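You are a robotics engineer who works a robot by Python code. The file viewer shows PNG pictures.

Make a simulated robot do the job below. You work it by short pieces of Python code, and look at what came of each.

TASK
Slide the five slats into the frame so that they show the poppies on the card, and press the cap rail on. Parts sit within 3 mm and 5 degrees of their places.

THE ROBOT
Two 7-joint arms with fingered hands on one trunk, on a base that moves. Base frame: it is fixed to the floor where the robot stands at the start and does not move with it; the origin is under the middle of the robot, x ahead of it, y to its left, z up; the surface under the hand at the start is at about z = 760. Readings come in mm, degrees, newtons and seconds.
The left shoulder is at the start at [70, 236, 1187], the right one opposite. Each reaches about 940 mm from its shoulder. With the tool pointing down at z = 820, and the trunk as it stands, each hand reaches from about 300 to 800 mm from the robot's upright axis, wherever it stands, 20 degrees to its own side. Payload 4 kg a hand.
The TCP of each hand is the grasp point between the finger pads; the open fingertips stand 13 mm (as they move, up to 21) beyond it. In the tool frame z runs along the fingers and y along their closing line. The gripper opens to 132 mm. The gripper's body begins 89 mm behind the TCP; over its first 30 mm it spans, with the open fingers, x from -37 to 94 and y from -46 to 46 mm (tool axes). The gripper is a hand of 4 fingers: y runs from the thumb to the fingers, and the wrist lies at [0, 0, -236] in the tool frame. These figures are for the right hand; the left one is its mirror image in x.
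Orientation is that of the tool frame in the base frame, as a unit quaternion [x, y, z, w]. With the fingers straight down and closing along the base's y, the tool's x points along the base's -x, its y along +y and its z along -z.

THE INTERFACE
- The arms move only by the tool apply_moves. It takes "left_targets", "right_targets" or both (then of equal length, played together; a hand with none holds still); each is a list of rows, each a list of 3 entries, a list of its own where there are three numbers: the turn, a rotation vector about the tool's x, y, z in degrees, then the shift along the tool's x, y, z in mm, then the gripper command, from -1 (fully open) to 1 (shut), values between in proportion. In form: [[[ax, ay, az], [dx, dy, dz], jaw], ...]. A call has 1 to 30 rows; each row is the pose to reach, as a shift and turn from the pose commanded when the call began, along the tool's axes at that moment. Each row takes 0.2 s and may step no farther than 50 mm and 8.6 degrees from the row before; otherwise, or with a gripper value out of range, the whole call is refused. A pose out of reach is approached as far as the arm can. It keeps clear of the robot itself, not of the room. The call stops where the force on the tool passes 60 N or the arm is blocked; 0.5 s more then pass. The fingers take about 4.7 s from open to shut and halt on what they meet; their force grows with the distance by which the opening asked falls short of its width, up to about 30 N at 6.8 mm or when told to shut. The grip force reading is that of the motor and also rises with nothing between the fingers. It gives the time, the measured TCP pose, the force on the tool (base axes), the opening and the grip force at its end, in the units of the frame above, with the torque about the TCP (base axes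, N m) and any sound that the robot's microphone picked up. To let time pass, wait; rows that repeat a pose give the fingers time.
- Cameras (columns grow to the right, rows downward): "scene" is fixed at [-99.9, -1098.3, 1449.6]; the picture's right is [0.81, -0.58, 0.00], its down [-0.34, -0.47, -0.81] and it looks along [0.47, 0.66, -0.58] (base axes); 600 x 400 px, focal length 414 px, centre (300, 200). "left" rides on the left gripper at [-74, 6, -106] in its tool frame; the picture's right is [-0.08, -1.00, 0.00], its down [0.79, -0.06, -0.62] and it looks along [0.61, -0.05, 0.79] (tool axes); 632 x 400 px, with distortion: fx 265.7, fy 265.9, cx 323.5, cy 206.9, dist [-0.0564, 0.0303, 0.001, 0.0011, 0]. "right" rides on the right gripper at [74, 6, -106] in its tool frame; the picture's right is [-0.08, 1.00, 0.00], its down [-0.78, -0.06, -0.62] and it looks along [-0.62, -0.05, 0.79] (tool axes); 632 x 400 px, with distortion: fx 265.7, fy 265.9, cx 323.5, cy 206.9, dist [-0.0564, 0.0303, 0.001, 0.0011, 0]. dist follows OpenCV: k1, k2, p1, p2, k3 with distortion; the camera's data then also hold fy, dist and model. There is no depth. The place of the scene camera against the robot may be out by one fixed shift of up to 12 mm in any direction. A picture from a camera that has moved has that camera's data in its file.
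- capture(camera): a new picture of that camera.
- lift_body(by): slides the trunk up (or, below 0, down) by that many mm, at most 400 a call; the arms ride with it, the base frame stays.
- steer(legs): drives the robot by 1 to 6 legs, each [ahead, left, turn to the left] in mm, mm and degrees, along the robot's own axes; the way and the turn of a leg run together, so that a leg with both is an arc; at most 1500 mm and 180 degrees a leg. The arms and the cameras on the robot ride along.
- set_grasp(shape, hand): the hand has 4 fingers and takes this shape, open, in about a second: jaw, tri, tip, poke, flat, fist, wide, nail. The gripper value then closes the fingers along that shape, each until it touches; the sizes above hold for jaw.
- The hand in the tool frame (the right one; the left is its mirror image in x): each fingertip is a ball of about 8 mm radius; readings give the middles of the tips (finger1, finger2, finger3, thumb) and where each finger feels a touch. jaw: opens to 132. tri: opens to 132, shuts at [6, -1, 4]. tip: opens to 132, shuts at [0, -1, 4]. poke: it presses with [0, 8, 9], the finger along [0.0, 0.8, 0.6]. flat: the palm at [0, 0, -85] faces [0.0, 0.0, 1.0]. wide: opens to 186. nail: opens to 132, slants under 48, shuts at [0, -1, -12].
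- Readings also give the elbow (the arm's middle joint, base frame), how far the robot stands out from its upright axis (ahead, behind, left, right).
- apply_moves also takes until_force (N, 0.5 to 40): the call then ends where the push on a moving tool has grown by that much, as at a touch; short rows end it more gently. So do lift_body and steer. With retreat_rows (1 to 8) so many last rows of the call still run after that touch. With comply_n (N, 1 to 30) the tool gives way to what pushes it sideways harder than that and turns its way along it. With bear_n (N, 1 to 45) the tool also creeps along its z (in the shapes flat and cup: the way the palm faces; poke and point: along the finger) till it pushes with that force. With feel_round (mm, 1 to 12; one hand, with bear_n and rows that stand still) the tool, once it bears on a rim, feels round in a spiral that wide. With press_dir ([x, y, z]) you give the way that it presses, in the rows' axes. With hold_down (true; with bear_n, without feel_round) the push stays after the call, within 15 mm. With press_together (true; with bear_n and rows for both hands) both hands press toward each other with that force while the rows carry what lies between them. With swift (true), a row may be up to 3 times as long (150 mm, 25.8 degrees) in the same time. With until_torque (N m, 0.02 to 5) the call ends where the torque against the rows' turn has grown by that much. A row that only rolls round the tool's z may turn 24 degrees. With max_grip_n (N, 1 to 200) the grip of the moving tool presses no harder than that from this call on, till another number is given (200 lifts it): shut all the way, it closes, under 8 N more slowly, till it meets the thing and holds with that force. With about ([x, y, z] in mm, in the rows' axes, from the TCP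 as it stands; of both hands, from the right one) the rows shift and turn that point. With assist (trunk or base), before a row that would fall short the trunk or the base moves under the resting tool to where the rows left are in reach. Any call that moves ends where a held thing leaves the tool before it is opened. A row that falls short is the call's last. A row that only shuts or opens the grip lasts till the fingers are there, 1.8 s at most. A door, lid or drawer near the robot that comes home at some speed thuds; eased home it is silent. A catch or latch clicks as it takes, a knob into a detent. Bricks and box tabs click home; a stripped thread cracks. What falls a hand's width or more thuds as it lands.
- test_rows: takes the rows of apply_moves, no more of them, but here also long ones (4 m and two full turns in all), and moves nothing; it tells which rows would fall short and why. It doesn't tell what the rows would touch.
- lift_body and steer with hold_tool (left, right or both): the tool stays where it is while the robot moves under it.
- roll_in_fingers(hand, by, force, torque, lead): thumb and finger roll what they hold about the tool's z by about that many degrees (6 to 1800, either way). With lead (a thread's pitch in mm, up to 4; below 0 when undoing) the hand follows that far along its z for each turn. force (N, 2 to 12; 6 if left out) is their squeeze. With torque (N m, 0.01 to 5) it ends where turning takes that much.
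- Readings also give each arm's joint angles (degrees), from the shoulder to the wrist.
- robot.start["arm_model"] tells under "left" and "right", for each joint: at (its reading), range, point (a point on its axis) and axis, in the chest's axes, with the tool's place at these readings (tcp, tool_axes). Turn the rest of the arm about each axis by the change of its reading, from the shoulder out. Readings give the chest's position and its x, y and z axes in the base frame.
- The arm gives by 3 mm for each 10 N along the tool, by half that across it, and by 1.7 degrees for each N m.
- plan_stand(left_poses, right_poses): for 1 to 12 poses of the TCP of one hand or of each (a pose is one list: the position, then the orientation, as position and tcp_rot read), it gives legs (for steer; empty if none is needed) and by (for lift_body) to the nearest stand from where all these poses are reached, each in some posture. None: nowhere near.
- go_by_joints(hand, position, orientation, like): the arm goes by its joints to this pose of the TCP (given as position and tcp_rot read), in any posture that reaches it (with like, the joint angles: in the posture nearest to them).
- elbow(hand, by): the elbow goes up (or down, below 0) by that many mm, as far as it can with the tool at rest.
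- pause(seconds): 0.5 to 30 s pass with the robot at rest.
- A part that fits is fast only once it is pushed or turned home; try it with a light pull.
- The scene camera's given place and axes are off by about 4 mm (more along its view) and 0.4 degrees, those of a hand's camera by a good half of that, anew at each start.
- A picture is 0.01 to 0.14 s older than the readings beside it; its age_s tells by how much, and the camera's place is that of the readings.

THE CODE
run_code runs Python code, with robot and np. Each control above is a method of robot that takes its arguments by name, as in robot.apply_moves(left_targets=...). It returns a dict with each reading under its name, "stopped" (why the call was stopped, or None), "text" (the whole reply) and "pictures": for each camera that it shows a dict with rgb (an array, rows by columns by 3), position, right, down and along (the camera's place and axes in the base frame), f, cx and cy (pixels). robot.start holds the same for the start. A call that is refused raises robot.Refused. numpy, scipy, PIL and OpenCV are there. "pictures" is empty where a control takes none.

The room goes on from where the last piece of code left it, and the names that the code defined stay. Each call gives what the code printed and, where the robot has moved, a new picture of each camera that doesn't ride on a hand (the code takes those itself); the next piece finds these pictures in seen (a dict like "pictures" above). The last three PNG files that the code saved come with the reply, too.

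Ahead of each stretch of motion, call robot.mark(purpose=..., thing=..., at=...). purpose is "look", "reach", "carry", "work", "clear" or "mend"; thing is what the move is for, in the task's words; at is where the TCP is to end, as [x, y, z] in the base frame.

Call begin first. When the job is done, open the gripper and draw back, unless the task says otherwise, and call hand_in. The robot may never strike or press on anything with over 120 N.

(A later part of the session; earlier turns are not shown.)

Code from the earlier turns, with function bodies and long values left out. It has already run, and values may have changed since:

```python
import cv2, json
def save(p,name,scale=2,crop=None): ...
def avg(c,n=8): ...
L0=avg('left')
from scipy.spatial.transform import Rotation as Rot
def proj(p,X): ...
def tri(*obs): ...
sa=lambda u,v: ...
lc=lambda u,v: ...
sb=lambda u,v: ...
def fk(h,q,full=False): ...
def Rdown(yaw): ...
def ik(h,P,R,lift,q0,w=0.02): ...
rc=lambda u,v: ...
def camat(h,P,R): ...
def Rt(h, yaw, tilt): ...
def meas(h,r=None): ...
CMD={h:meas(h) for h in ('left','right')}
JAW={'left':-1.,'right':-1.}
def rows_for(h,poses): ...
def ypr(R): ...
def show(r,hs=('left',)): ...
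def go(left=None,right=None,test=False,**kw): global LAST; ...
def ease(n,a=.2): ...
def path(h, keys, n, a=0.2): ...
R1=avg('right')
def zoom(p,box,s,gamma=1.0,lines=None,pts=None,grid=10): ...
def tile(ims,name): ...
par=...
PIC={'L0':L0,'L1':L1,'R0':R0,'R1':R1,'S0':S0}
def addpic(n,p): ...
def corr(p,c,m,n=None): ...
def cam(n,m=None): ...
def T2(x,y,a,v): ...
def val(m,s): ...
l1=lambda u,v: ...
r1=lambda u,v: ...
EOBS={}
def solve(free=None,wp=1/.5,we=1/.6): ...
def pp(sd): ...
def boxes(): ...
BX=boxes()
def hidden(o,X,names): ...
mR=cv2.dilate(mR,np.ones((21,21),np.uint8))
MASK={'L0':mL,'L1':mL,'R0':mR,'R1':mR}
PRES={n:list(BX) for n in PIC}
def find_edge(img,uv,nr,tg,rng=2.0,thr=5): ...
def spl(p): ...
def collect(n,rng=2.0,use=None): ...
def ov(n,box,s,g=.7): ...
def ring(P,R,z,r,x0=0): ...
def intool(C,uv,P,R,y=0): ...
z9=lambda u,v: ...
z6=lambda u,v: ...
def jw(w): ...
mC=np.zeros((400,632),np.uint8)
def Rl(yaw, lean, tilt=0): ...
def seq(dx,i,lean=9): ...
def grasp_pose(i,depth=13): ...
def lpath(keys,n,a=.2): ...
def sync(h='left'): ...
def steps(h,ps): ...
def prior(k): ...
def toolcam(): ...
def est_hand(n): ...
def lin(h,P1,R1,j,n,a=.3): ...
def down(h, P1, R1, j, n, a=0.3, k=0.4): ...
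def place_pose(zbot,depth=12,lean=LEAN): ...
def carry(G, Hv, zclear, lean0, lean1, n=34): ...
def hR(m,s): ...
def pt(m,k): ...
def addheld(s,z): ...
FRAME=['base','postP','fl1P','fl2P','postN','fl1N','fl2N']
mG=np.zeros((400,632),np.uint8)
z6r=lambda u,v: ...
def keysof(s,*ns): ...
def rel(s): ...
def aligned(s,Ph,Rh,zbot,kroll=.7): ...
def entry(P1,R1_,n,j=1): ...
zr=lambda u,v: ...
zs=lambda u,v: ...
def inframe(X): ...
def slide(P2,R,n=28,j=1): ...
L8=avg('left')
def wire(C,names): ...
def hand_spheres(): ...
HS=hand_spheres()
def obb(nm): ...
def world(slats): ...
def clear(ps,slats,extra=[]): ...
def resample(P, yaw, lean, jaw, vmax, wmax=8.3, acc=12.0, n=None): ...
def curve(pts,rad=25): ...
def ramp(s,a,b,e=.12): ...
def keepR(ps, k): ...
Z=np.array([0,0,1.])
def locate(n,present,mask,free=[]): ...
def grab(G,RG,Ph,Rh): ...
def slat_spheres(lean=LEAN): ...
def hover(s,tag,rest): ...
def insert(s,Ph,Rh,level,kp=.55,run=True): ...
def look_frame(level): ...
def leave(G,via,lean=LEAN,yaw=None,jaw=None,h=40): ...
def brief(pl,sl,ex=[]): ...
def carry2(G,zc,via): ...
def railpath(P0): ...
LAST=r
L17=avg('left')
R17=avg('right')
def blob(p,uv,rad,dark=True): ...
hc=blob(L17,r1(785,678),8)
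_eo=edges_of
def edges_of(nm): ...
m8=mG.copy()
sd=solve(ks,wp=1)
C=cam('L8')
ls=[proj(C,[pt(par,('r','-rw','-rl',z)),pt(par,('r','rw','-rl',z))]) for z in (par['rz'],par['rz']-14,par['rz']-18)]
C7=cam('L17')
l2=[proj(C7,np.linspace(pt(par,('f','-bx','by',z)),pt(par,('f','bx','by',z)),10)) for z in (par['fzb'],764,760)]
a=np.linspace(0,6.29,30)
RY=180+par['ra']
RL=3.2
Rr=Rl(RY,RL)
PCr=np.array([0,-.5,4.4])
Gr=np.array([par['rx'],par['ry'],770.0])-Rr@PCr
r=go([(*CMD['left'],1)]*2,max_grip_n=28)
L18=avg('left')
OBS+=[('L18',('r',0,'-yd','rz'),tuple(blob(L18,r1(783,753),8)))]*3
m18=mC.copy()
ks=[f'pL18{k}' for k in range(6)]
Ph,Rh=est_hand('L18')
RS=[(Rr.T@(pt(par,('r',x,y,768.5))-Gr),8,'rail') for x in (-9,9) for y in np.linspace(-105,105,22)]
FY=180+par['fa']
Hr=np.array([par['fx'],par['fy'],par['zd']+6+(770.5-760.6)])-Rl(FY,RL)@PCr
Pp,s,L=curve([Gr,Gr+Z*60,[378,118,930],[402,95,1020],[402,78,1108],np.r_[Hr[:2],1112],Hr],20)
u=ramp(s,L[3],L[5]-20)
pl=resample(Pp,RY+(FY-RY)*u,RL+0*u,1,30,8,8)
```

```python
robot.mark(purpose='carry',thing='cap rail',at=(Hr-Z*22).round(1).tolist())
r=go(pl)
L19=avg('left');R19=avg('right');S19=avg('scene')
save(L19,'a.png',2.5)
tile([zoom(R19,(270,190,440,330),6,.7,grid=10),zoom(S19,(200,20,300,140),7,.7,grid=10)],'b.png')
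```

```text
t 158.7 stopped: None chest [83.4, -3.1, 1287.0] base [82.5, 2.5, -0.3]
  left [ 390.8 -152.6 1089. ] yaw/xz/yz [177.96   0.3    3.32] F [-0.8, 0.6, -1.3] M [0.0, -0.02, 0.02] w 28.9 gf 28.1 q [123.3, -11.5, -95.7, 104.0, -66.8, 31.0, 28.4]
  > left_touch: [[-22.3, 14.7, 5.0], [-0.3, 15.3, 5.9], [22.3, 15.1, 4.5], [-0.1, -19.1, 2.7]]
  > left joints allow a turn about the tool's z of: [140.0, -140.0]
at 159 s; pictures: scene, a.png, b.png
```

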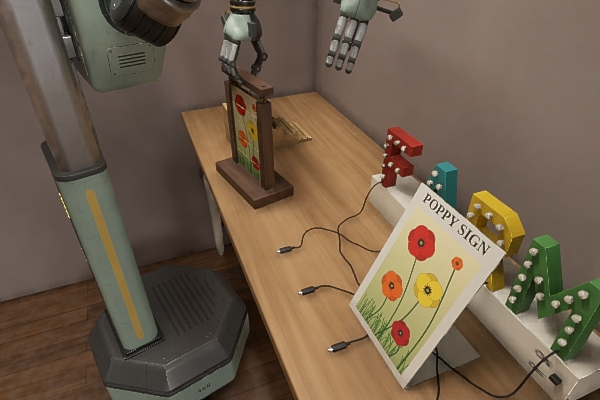

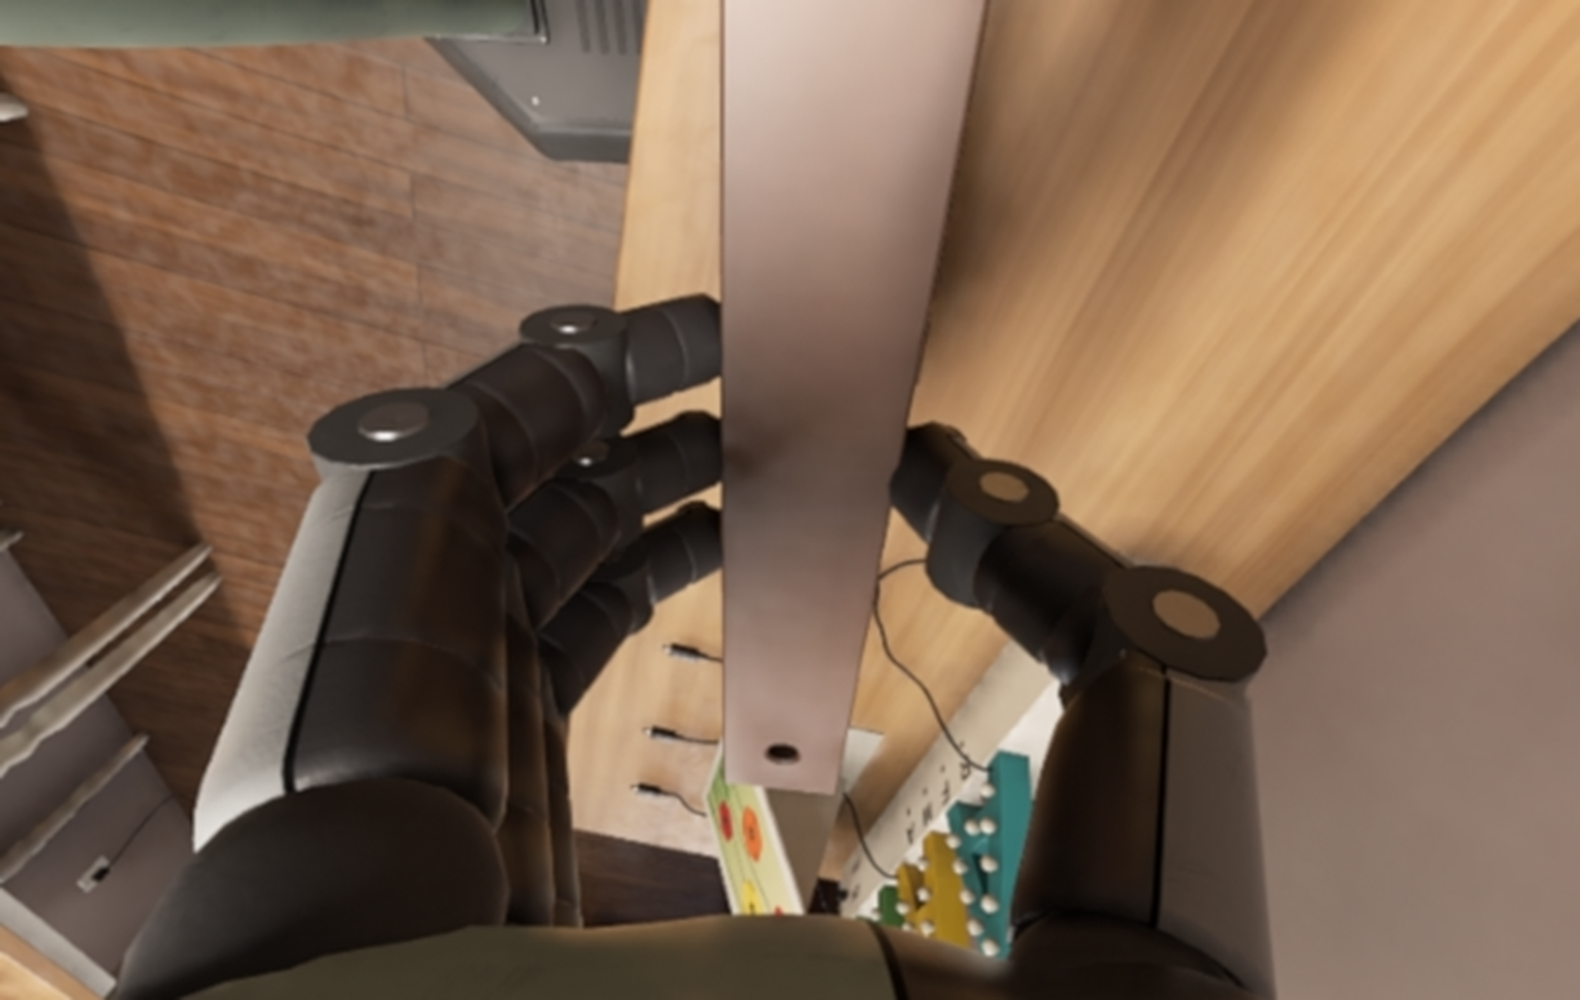

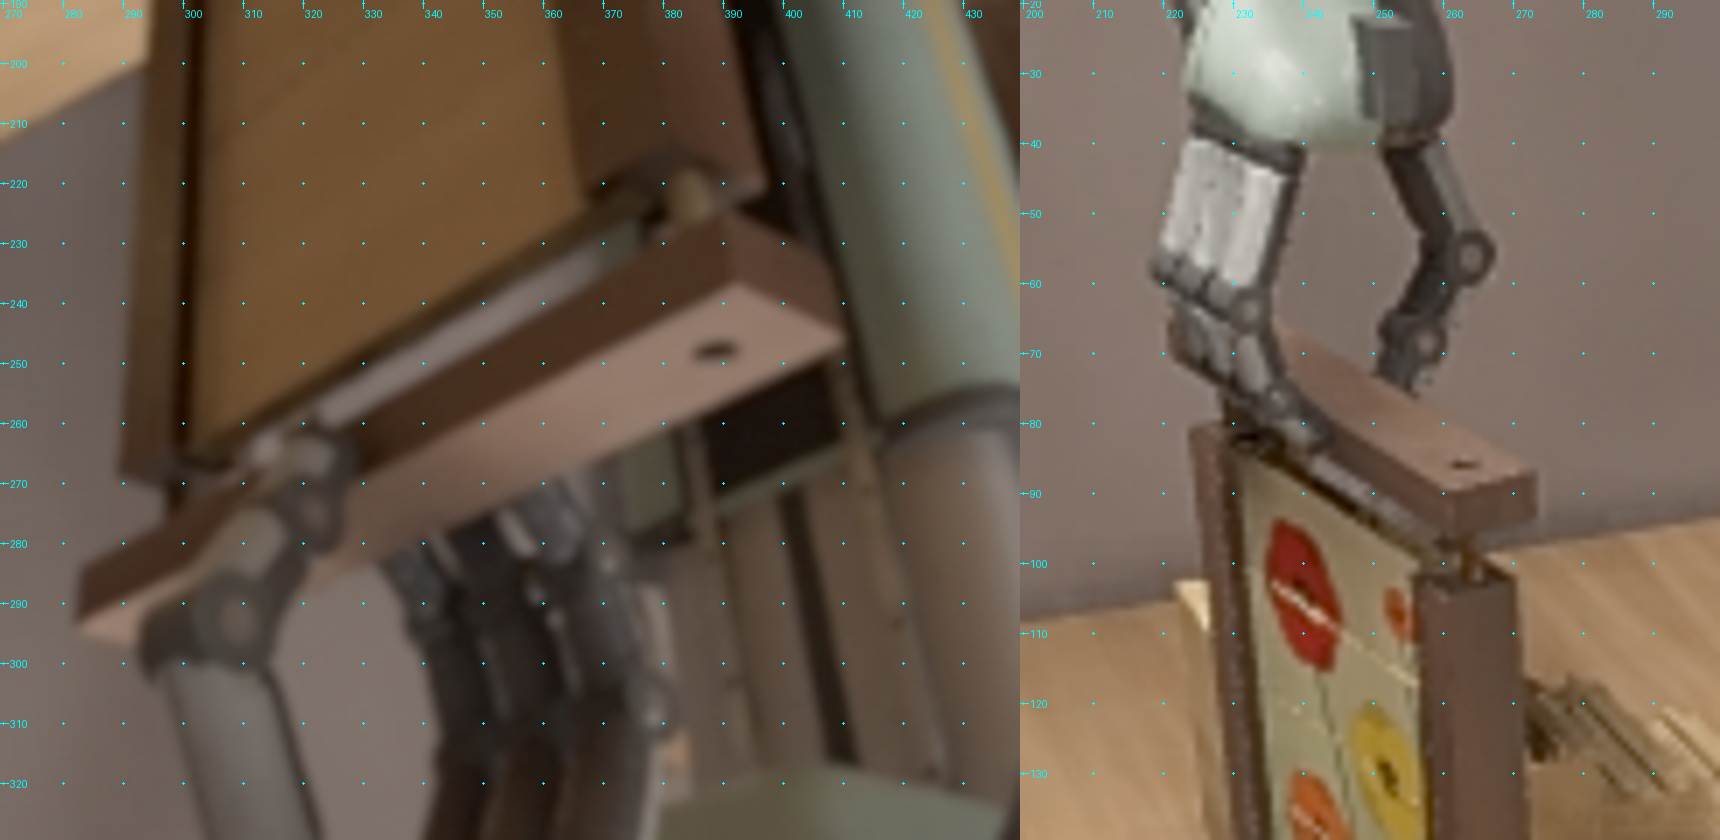

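```python
_pt1=pt
par['RT']=16.
def pt(m,k):
    if k[0][:2]=='hr':
        s=k[0];return np.array([m[s+'x'],m[s+'y'],m[s+'z']])+hR(m,s)@np.array([val(m,v) for v in k[1:]],float)
    return _pt1(m,k)
def addrail(s,z):
    addheld(s,z);BX[s]=(s,('-rw','rw'),('-rl','rl'),(0,'RT'))
addrail('hr1',1072)
for n,p in (('L19',L19),('R19',R19),('S19',S19)):
    if n=='R19': q=dict(R17);q['rgb']=p['rgb'];p=q
    addpic(n,p);PRES[n]=FRAME+['wall','hr1']
for k in range(6):par[f'pR19{k}']=par[f'pR17{k}']
MASK['L19']=mC
def polymask(shape,*polys):
    m=np.zeros(shape,np.uint8)
    for q in polys:cv2.fillPoly(m,[np.int32(q)],1)
    return m
MASK['R19']=polymask((400,632),[(312,257),(332,257),(332,280),(318,305),(290,305),(290,288),(305,270)])|mR
MASK['S19']=polymask((400,600),[(215,0),(270,0),(270,70),(258,78),(248,75),(240,72),(246,86),(238,87),(222,72),(215,60)])
hR_=blob(R19,(388.6,247.7),4.5);hL_=blob(L19,r1(782,753),8);hS_=blob(S19,(263,85.8),2.5);print(hR_,hL_,hS_)
dN=blob(R17,(385.7,229.8),3.5,False);dP=blob(R17,(298.4,277.8),2.7,False);print(dN,proj(cam('R17'),pt(par,('f',0,'-yd','zd'))),dP,proj(cam('R17'),pt(par,('f',0,'yd','zd'))))
OBS+=[('R19',('hr1',0,'-yd','RT'),tuple(hR_))]*4+[('L19',('hr1',0,'-yd','RT'),tuple(hL_))]*4+[('S19',('hr1',0,'-yd','RT'),tuple(hS_))]*2
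sd=solve(keysof('hr1'),wp=1)
par.update(hr1a=par['fa'],hr1b=0,hr1c=0,hr1x=par['fx'],hr1y=par['fy'],hr1z=1072)
for rg in (3,2,1.5):
    for n in ('L19','R19','S19'):collect(n,rg if n[0]!='S' else 1.5)
    sd=solve(keysof('hr1','L19','R19','S19')+(['RT'] if rg<2 else []),wp=1)
pp(sd);rel('hr1');Ph,Rh=est_hand('L19');print(Ph,ypr(Rh),CMD['left'][0])
for n in ('L19','R19','S19'):print(n,np.array([par[f'p{n}{k}'] for k in range(6)]))
for n,k,uv in OBS[-10::4]:print(n,proj(cam(n),pt(par,k))[0]-uv)
ov('R19',(275,205,425,305),10).save('a.png');ov('S19',(210,55,285,125),14).save('b.png')
```

```text
[388.93 248.08] [312.49 300.92] [262.93  85.93]
[385.65 228.96] [[386.11 229.95]] [298.41 278.03] [[298.38 278.6 ]]
rms 0.5876142596861801 4863
rms 0.5970307905600786 5197
rms 0.5822071855236568 5181
rms 0.5793868510180407 5184
hr1x=391.18±0.44  hr1y=-154.55±0.41  hr1z=1071.56±0.46  hr1a=-1.84±0.13  hr1b=-0.00±0.59  hr1c=0.09±0.20  RT=17.00±0.34
hr1 bottom centre in frame [ 1.18  0.   24.17] dyaw -0.29 roll -0.0 pitch 0.09
[ 390.06 -153.36 1087.08] (np.float64(178.19629685525612), np.float64(0.30254419309849867), np.float64(3.3717083853908516)) [ 389.75 -154.51 1083.46]
L19 [ 0.38  0.33  0.18  0.01 -0.02  0.01]
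R19 [ 0.44 -0.24 -0.25 -0.07  0.01  0.02]
S19 [ 0.02 -0.07  0.06  0.    0.01  0.02]
R19 [ 0.24 -0.2 ]
L19 [0.3  0.46]
S19 [0.31 0.06]
at 159 s; pictures: a.png, b.png
```

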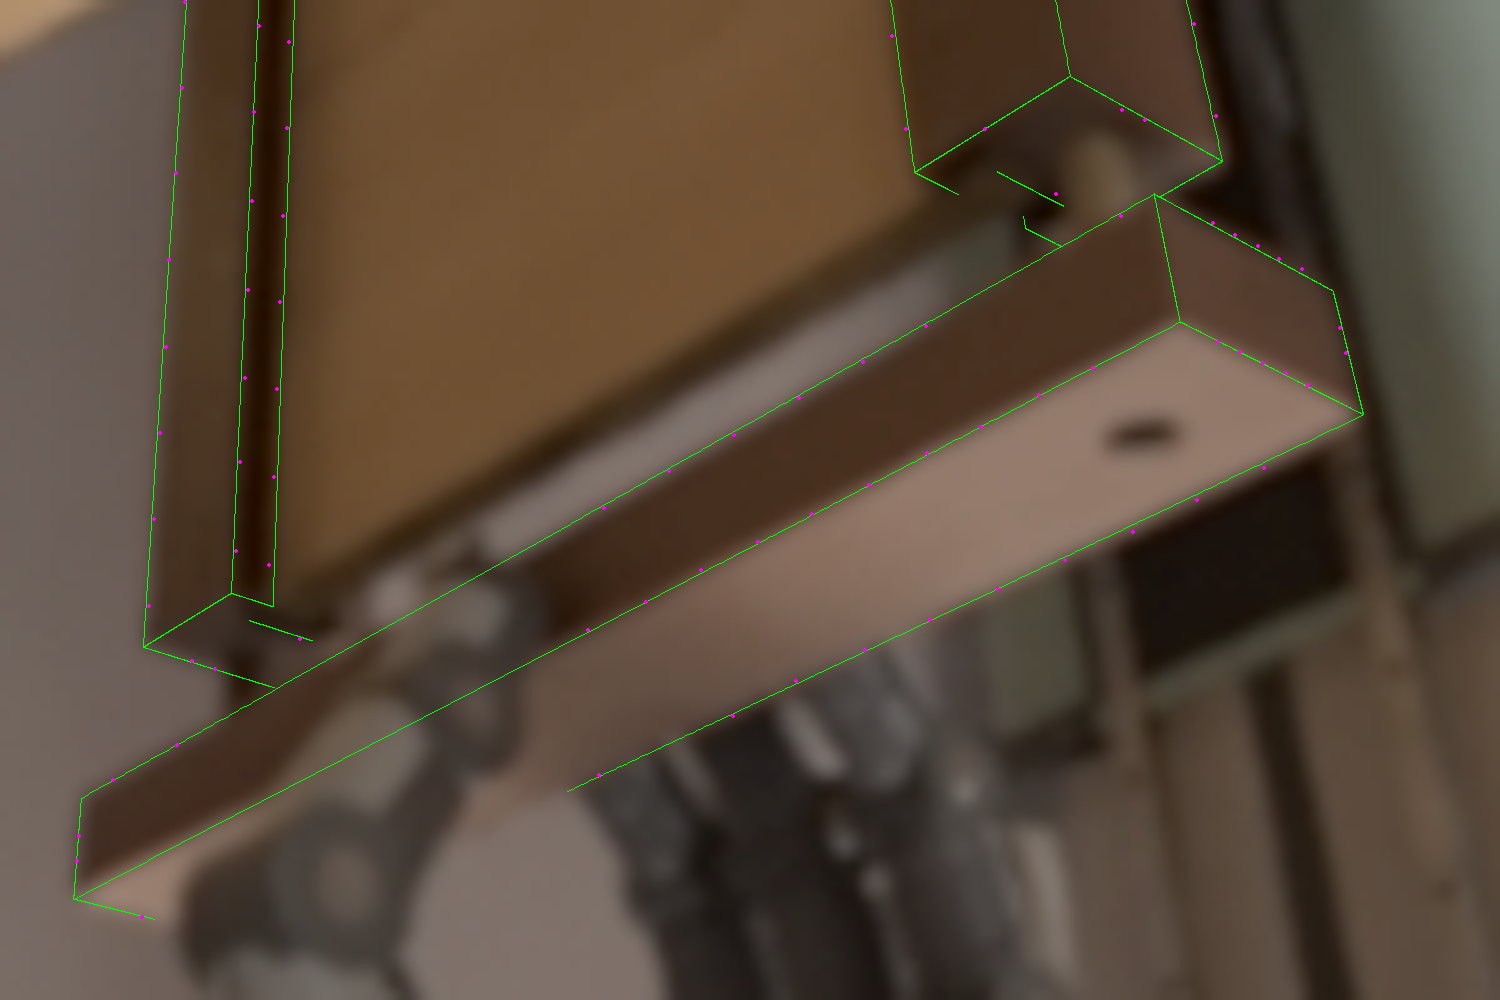

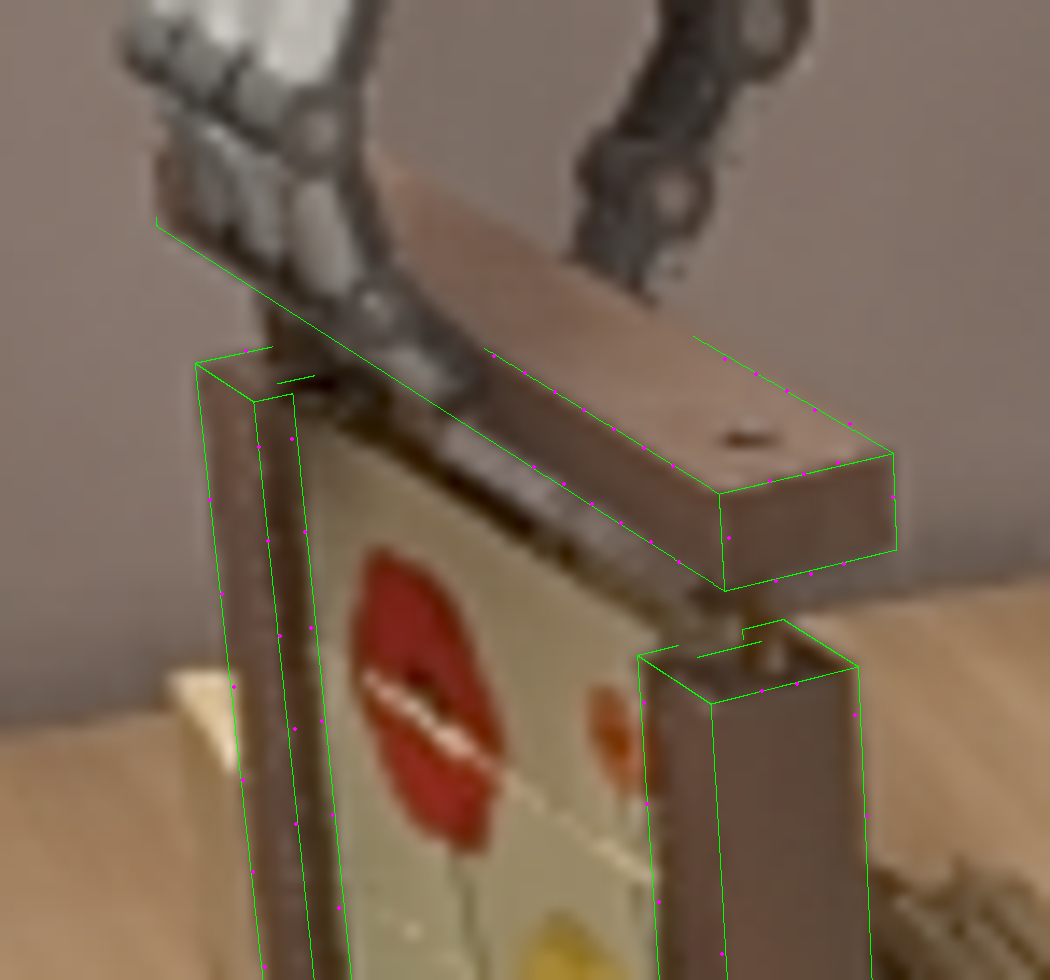

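```python
CMD['left']=(Ph,Rh)
PS,RS_=aligned('hr1',Ph,Rh,par['fzt'],0);print(PS,ypr(RS_))
rv=Rot.from_matrix(Rh.T@RS_).as_rotvec();ps=[]
for k,dz in enumerate([1,3,5,6.5,8,9.5,11,12.5,14,16,18,20,22,24,25.5]):
    u=min(1,(k+1)/2);P=Ph+(PS-Ph)*u;P[2]=Ph[2]-dz;ps.append((P,Rh@Rot.from_rotvec(rv*u).as_matrix(),1))
r=go(ps,until_force=6)
def railpose(s,tag,z0,left=True,mR_=None,mS_=None):
    addrail(s,z0);ns=(['L'+tag] if left else [])+['R'+tag,'S'+tag]
    for n in ns:
        p=avg({'L':'left','R':'right','S':'scene'}[n[0]])
        if n[0]=='R': q=dict(R17);q['rgb']=p['rgb'];p=q
        addpic(n,p);PRES[n]=FRAME+['wall',s]
        if n[0]=='R':
            for k in range(6):par[f'p{n}{k}']=par[f'pR19{k}']
        if n[0]=='L':MASK[n]=mC
        else:
            C=cam(n);P,R=meas('left');m=np.zeros(C['rgb'].shape[:2],np.uint8);w=LAST['left_gripper_width']/2-12
            for c,rad,nm in HS:
                c=c+[0,np.sign(c[1])*w*np.clip((c[2]+88)/90,0,1),0];X=P+R@c
                if inframe(X)[0]*(1 if n[0]=='R' else -1)<-12 and X[2]<1100: continue
                u=proj(C,X)[0];cv2.circle(m,(int(round(u[0])),int(round(u[1]))),int(C['f']*(rad+3)/((X-C['position'])@C['along'])+1.5),1,-1)
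            MASK[n]=m|mR if n[0]=='R' else m
    for rg in (3,2,1.5):
        for n in ns:collect(n,rg if n[0]!='S' else 1.5)
        sd=solve(keysof(s,*ns),wp=1)
    pp(sd);rel(s);print('gap at dowels +y,-y',[round(pt(par,(s,0,y,0))[2]-par['fzt'],2) for y in ('yd','-yd')])
    tile([ov('R'+tag,(275,195,425,305),6),zoom(PIC['R'+tag],(275,195,425,305),6,.7,grid=0)],'a.png');tile([ov('S'+tag,(210,55,285,125),11),zoom(PIC['S'+tag],(210,55,285,125),11,.7,grid=0)],'b.png')
railpose('hr2','20',r['left_position'][2]-16.5)
```

```text
[ 388.88 -153.31 1062.91] (np.float64(178.481746149914), np.float64(0.3908073767847452), np.float64(3.3717628293406614))
t 162.0 stopped: None chest [82.9, -3.3, 1287.1] base [82.5, 2.5, -0.3]
  left [ 389.1 -154.2 1063.4] yaw/xz/yz [178.61   0.36   3.4 ] F [-0.2, -0.4, 4.0] M [0.03, 0.02, -0.02] w 29.3 gf 28.0 q [120.8, -12.2, -97.5, 104.7, -65.7, 28.0, 29.5]
  > left_touch: [[-23.0, 14.8, 5.2], [-0.3, 14.8, 4.7], [22.8, 14.5, 5.1], [0.2, -19.6, 2.7]]
  > left joints allow a turn about the tool's z of: [130.0, -140.0]
  > heard: snap
rms 0.5925803723242842 5483
rms 0.5798935962124846 5498
rms 0.5761549438164162 5501
hr2x=389.56±0.34  hr2y=-154.40±0.42  hr2z=1048.67±0.39  hr2a=-1.34±0.11  hr2b=0.69±0.62  hr2c=0.01±0.16
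hr2 bottom centre in frame [-0.44  0.1   1.28] dyaw 0.21 roll 0.69 pitch 0.01
gap at dowels +y,-y [np.float64(1.3), np.float64(1.25)]
at 162 s; pictures: scene, a.png, b.png
```

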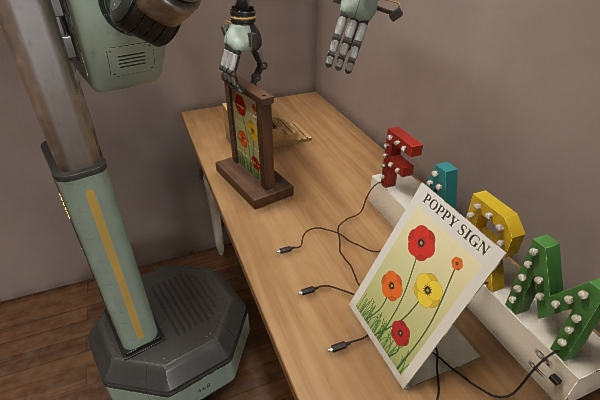

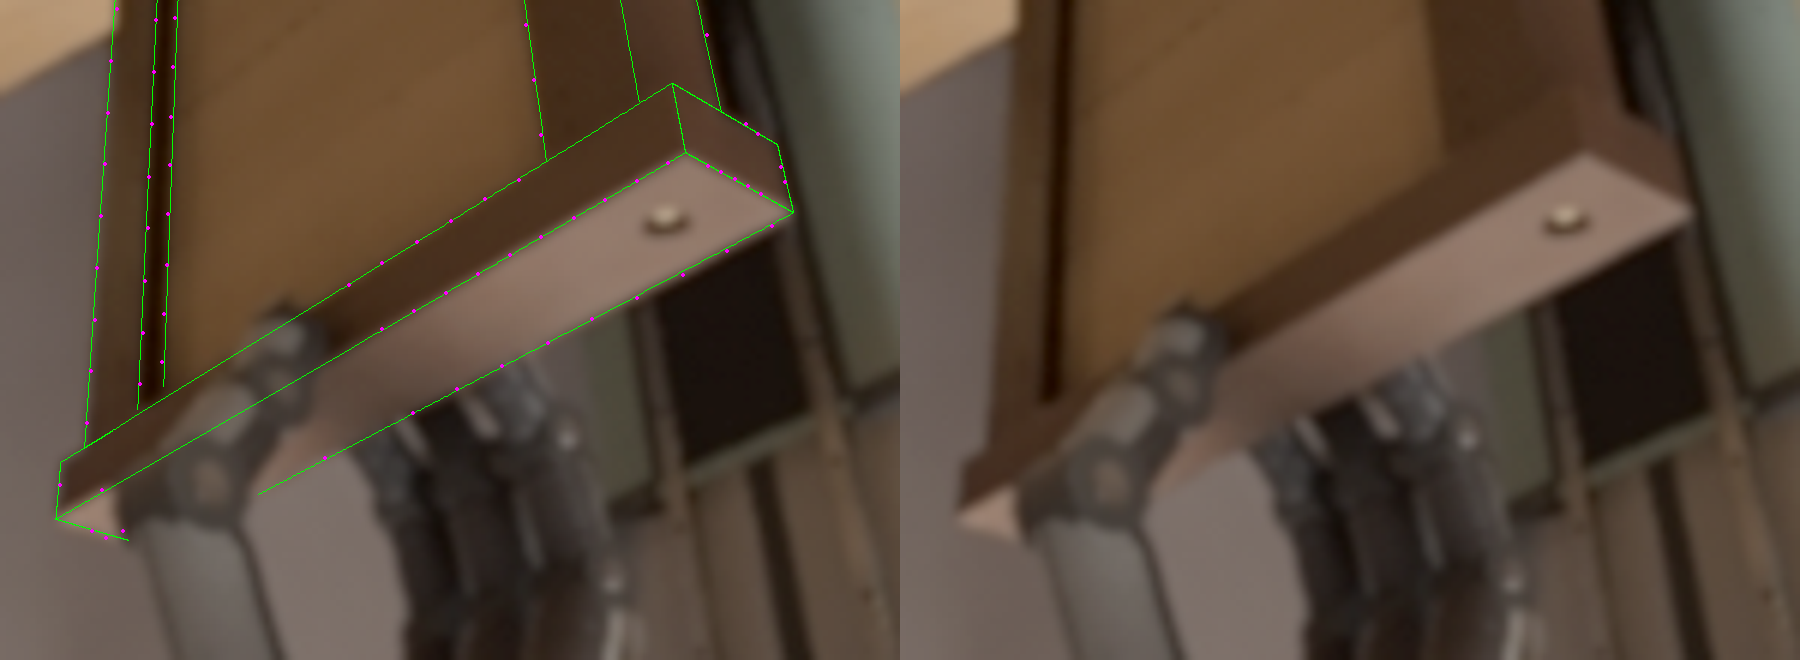

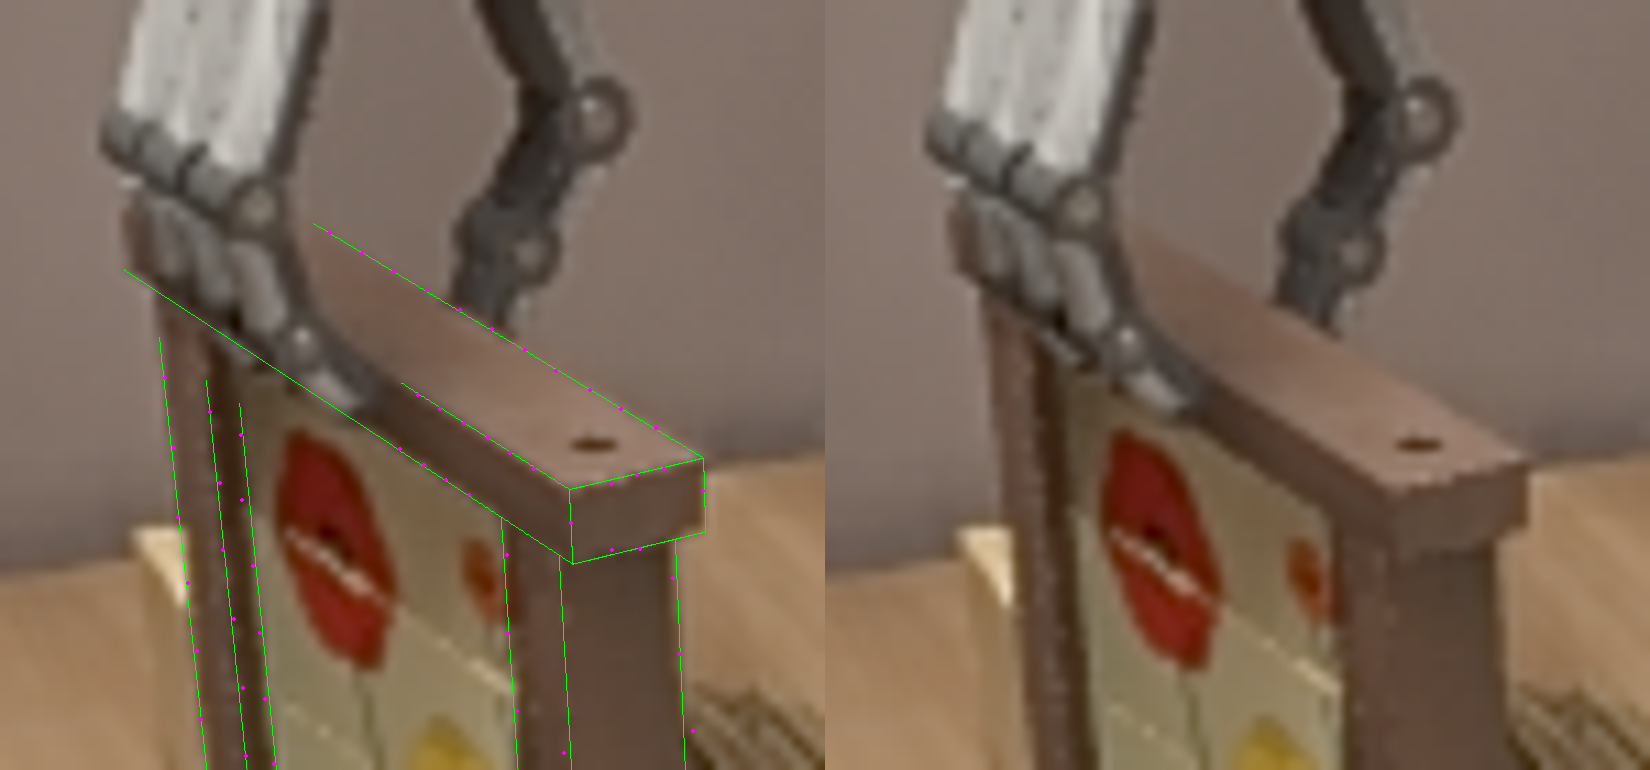

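```python
robot.mark(purpose='work',thing='cap rail',at=PS.round(1).tolist())
Pc,Rc=CMD['left']
r=go([(Pc-Z*d,Rc,1) for d in (1,2,3,4,5,6,7,7.5,7.5,7.5)])
print(r['left_fingertips'])
railpose('hr3','21',1048)
save(PIC['L21'],'c.png',4,(230,180,400,360))
```

```text
t 164.1 stopped: None chest [81.7, -1.4, 1288.5] base [82.5, 2.5, -0.3]
  left [ 388.9 -152.7 1063.3] yaw/xz/yz [178.61   0.45   3.32] F [1.4, 0.7, 21.8] M [0.02, 0.0, 0.02] w 29.8 gf 27.7 q [120.6, -12.2, -97.6, 104.5, -65.7, 27.7, 29.4]
  > left_mean force: [0.04, 0.74, 21.73]
  > left_touch: [[-22.7, 14.7, 4.5], [0.0, 15.0, 3.9], [22.3, 15.0, 5.0], [-0.6, -19.0, 4.0]]
  > right_mean force: [0.06, -0.57, 0.14]
  > left joints allow a turn about the tool's z of: [120.0, -140.0]
[[-23.3, 20.1, 4.0], [0.1, 21.3, 3.7], [23.1, 20.1, 4.9], [0.0, -24.6, 2.4]]
rms 0.5980810007121334 5800
rms 0.5757030188710339 5787
rms 0.5702646021477351 5798
hr3x=389.52±0.37  hr3y=-154.68±0.46  hr3z=1048.59±0.41  hr3a=-1.48±0.15  hr3b=0.65±0.61  hr3c=0.06±0.19
hr3 bottom centre in frame [-0.48 -0.18  1.2 ] dyaw 0.07 roll 0.65 pitch 0.06
gap at dowels +y,-y [np.float64(1.3), np.float64(1.1)]
at 164 s; pictures: scene, a.png, b.png, c.png
```

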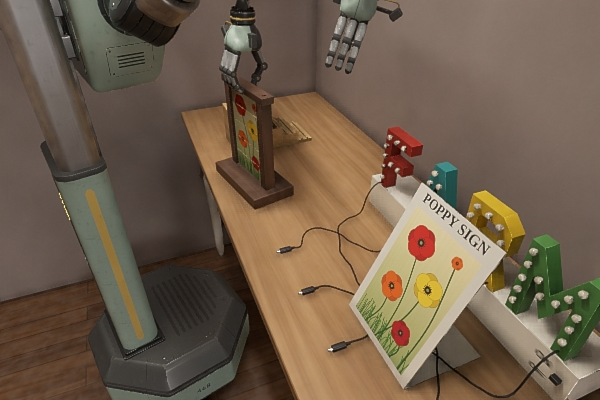

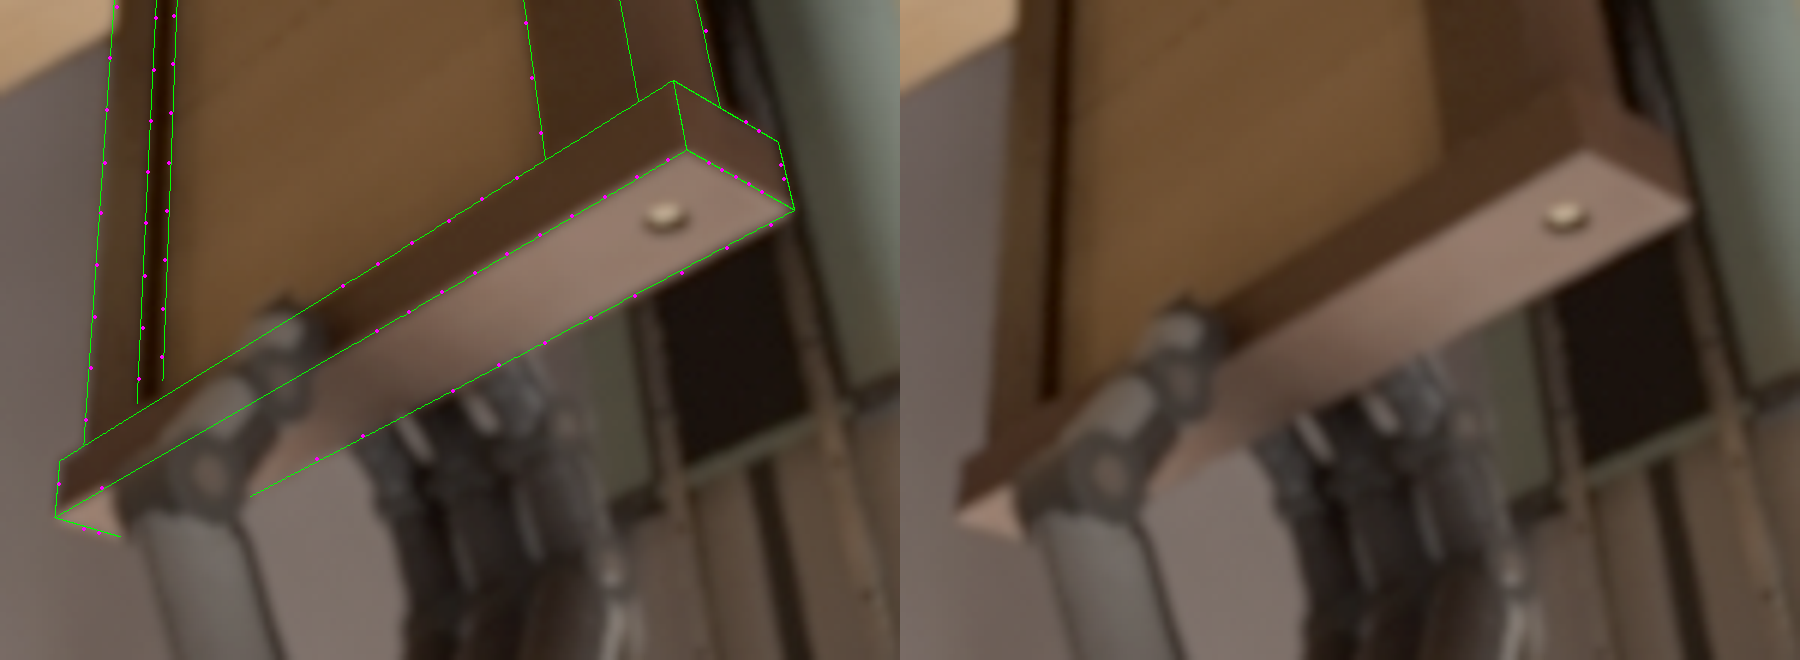

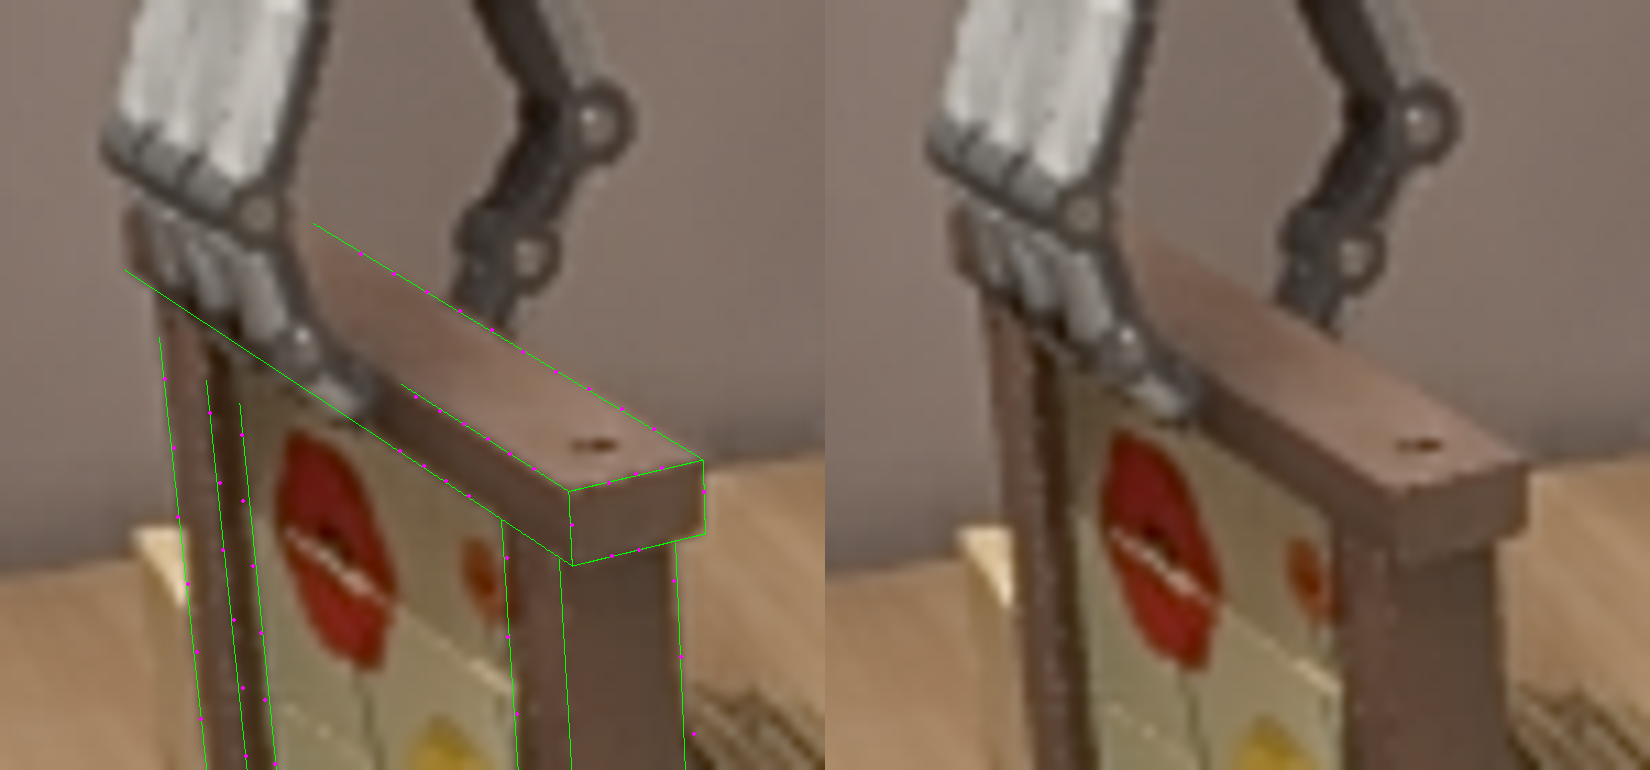

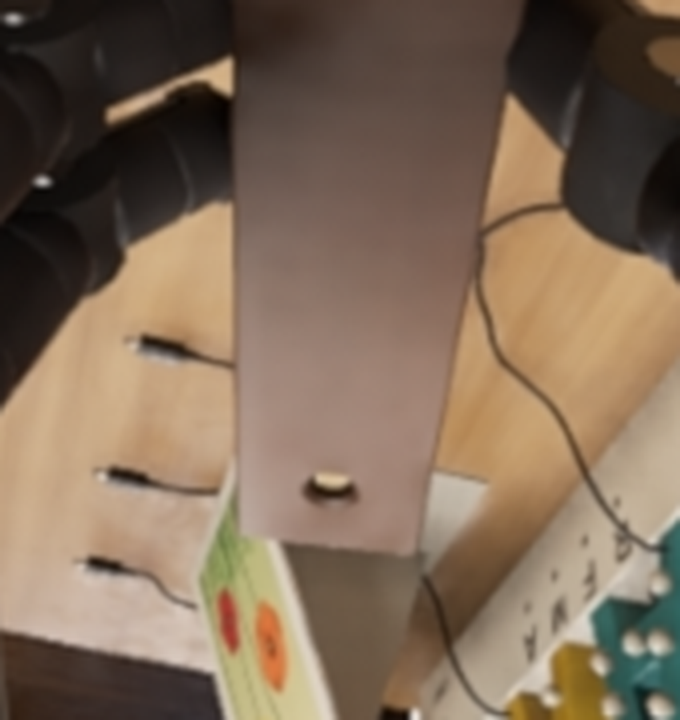

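```python
a=np.linspace(0,6.29,40)
def circ(C,o,y,z,r): return proj(C,[pt(par,(o,r*np.cos(t),y+r*np.sin(t),z)) for t in a])
C0=cam('L0');C1=cam('R1');C21=cam('L21');yd=par['yd'];zt=par['fzt']
tile([zoom(L0,(578,232,628,277),16,.7,lines=[circ(C0,'f',yd,zt+h,4) for h in (0,14,16)]),zoom(R1,(380,285,425,330),16,.7,lines=[circ(C1,'f',-yd,zt+h,4) for h in (0,14,16)]+wire(C1,['postN']))],'a.png')
C17=cam('R17');ln=[proj(C17,[pt(par,('f',x,y,z)) for y in (-83,83)]) for x in (-6,6) for z in (zt,)]
tile([zoom(PIC['L21'],(297,288,329,318),24,.8,lines=[circ(C21,'hr3',-yd,par['RT'],4.6),circ(C21,'hr3',-yd,par['RT']-2,4)]),zoom(R17,(285,205,405,285),9,.7,lines=ln)],'b.png')
for n,box in (('L8',None),):
    C=cam(n);img=spl(C)
    for z in (par['rz'],par['rz']-16):
        X=np.array([pt(par,('r',x,'-rl',z)) for x in np.linspace(-12,12,9)]);uv=proj(C,X);dz=(proj(C,X+Z)-uv);tg=uv[-1]-uv[0];tg/=np.linalg.norm(tg);nr=np.array([-tg[1],tg[0]])
        e,ok=find_edge(img,uv,[nr]*9,[tg]*9,2.5);print(n,z+np.median(((e-uv)@nr)/(dz@nr)))
```

```text
L8 776.1750627093626
L8 759.6496097123098
at 164 s; pictures: a.png, b.png
```

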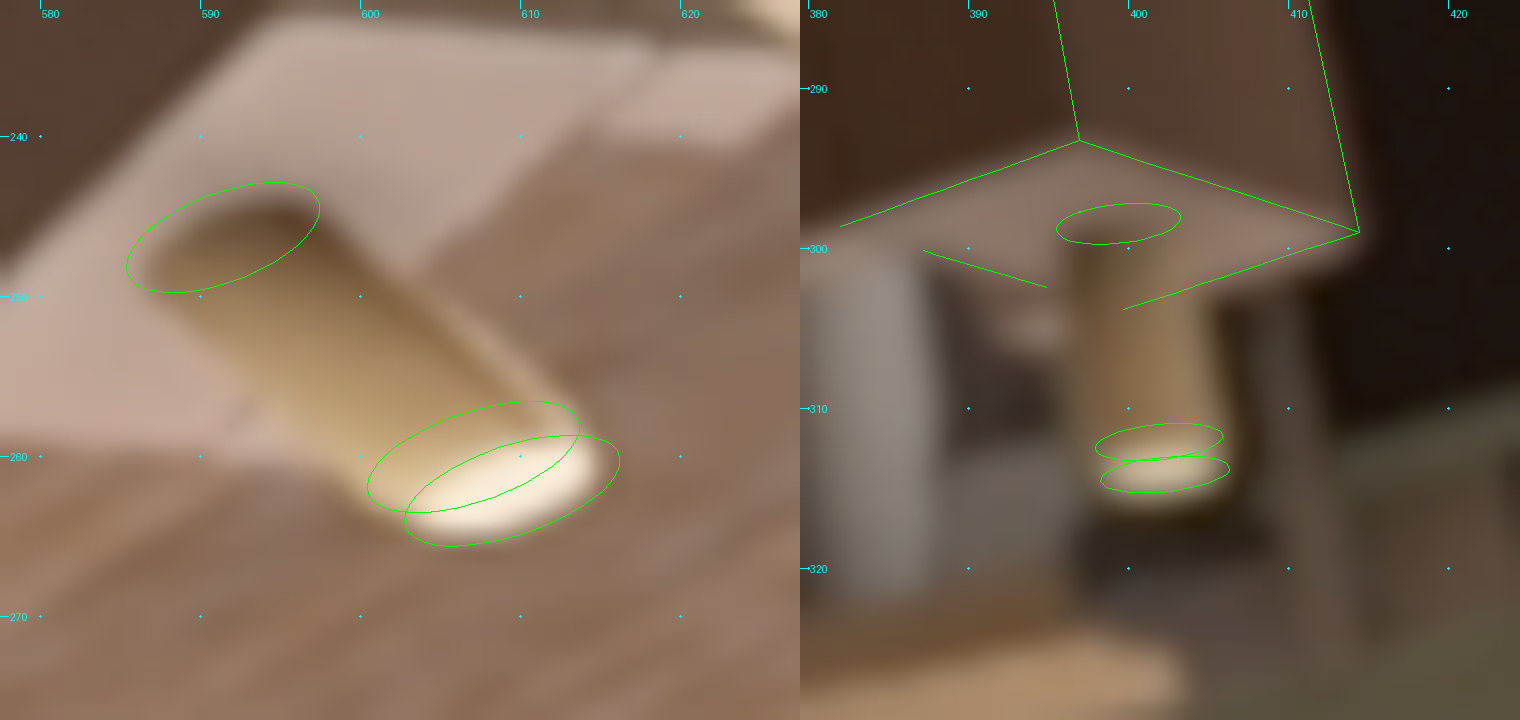

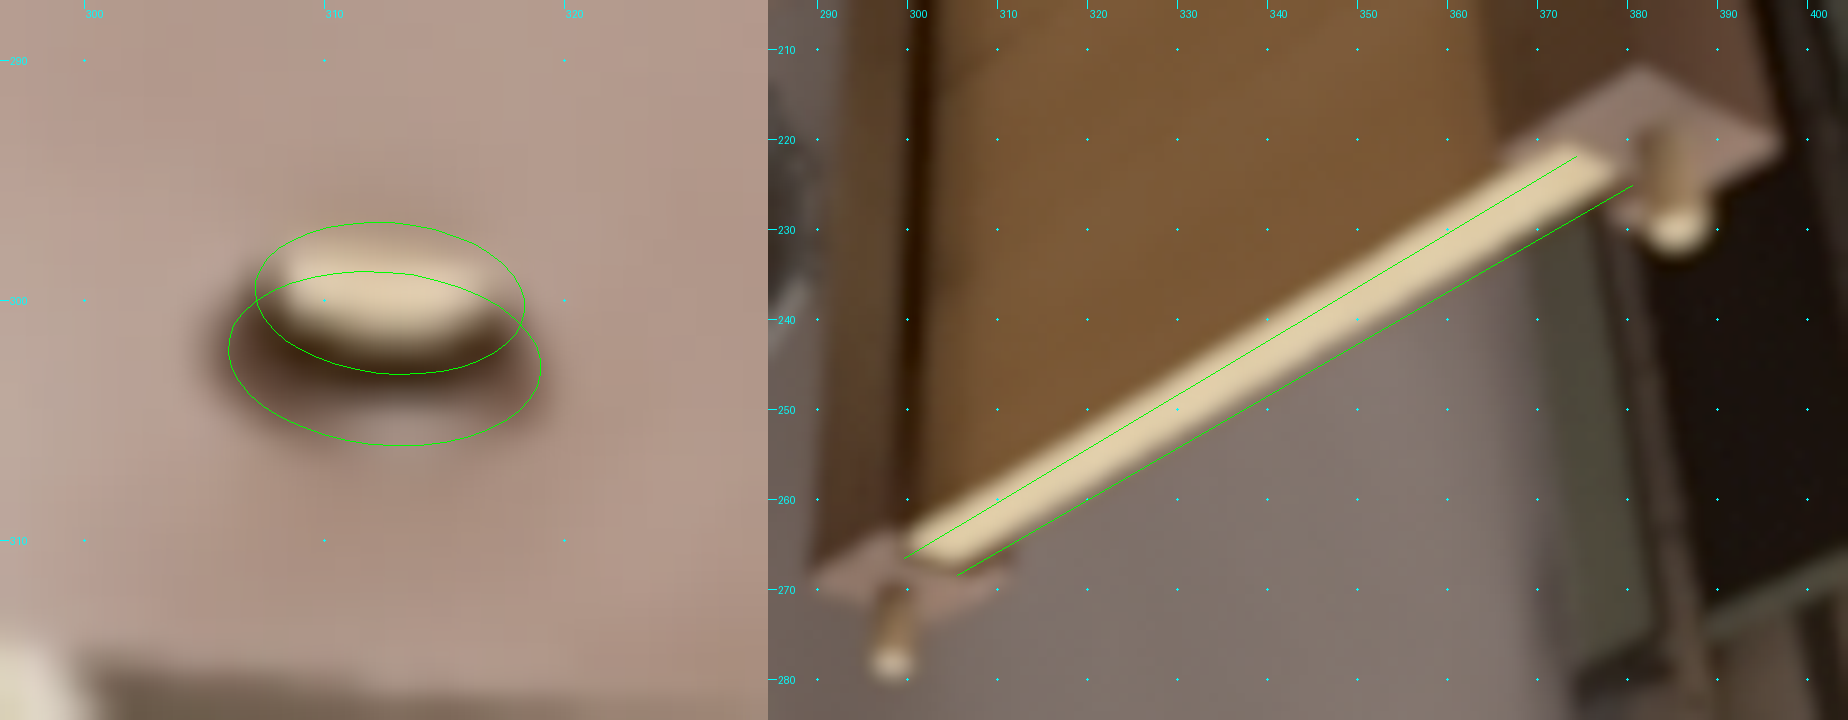

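```python
Pc,Rc=CMD['left']
r=go([(Pc+Z*d,Rc,1) for d in (2,4,6,7.5,8.5,9,9,9)])
railpose('hr4','22',1048.5)
save(PIC['L22'],'c.png',4,(230,180,400,360))
```

```text
t 165.8 stopped: None chest [83.7, -2.1, 1285.8] base [82.5, 2.5, -0.3]
  left [ 389.1 -153.3 1064.7] yaw/xz/yz [178.61   0.28   3.48] F [-1.9, -0.7, -1.0] M [-0.03, 0.05, -0.02] w 29.5 gf 27.8 q [121.6, -12.3, -98.0, 104.7, -64.9, 28.6, 29.7]
  > left_mean force: [-1.53, -0.21, -0.4]
  > left_touch: [[-22.6, 15.7, 4.6], [0.2, 14.8, 3.6], [22.5, 14.9, 5.0], [-0.2, -19.2, 3.0]]
  > right_mean force: [0.14, 0.43, -0.18]
  > left joints allow a turn about the tool's z of: [130.0, -140.0]
rms 0.5920016910548902 6098
rms 0.5738113075079713 6111
rms 0.5646204608997029 6110
hr4x=389.48±0.35  hr4y=-154.41±0.42  hr4z=1048.30±0.39  hr4a=-1.31±0.12  hr4b=0.39±0.62  hr4c=-0.01±0.17
hr4 bottom centre in frame [-0.53  0.09  0.91] dyaw 0.24 roll 0.39 pitch -0.01
gap at dowels +y,-y [np.float64(0.89), np.float64(0.93)]
at 166 s; pictures: scene, a.png, b.png, c.png
```

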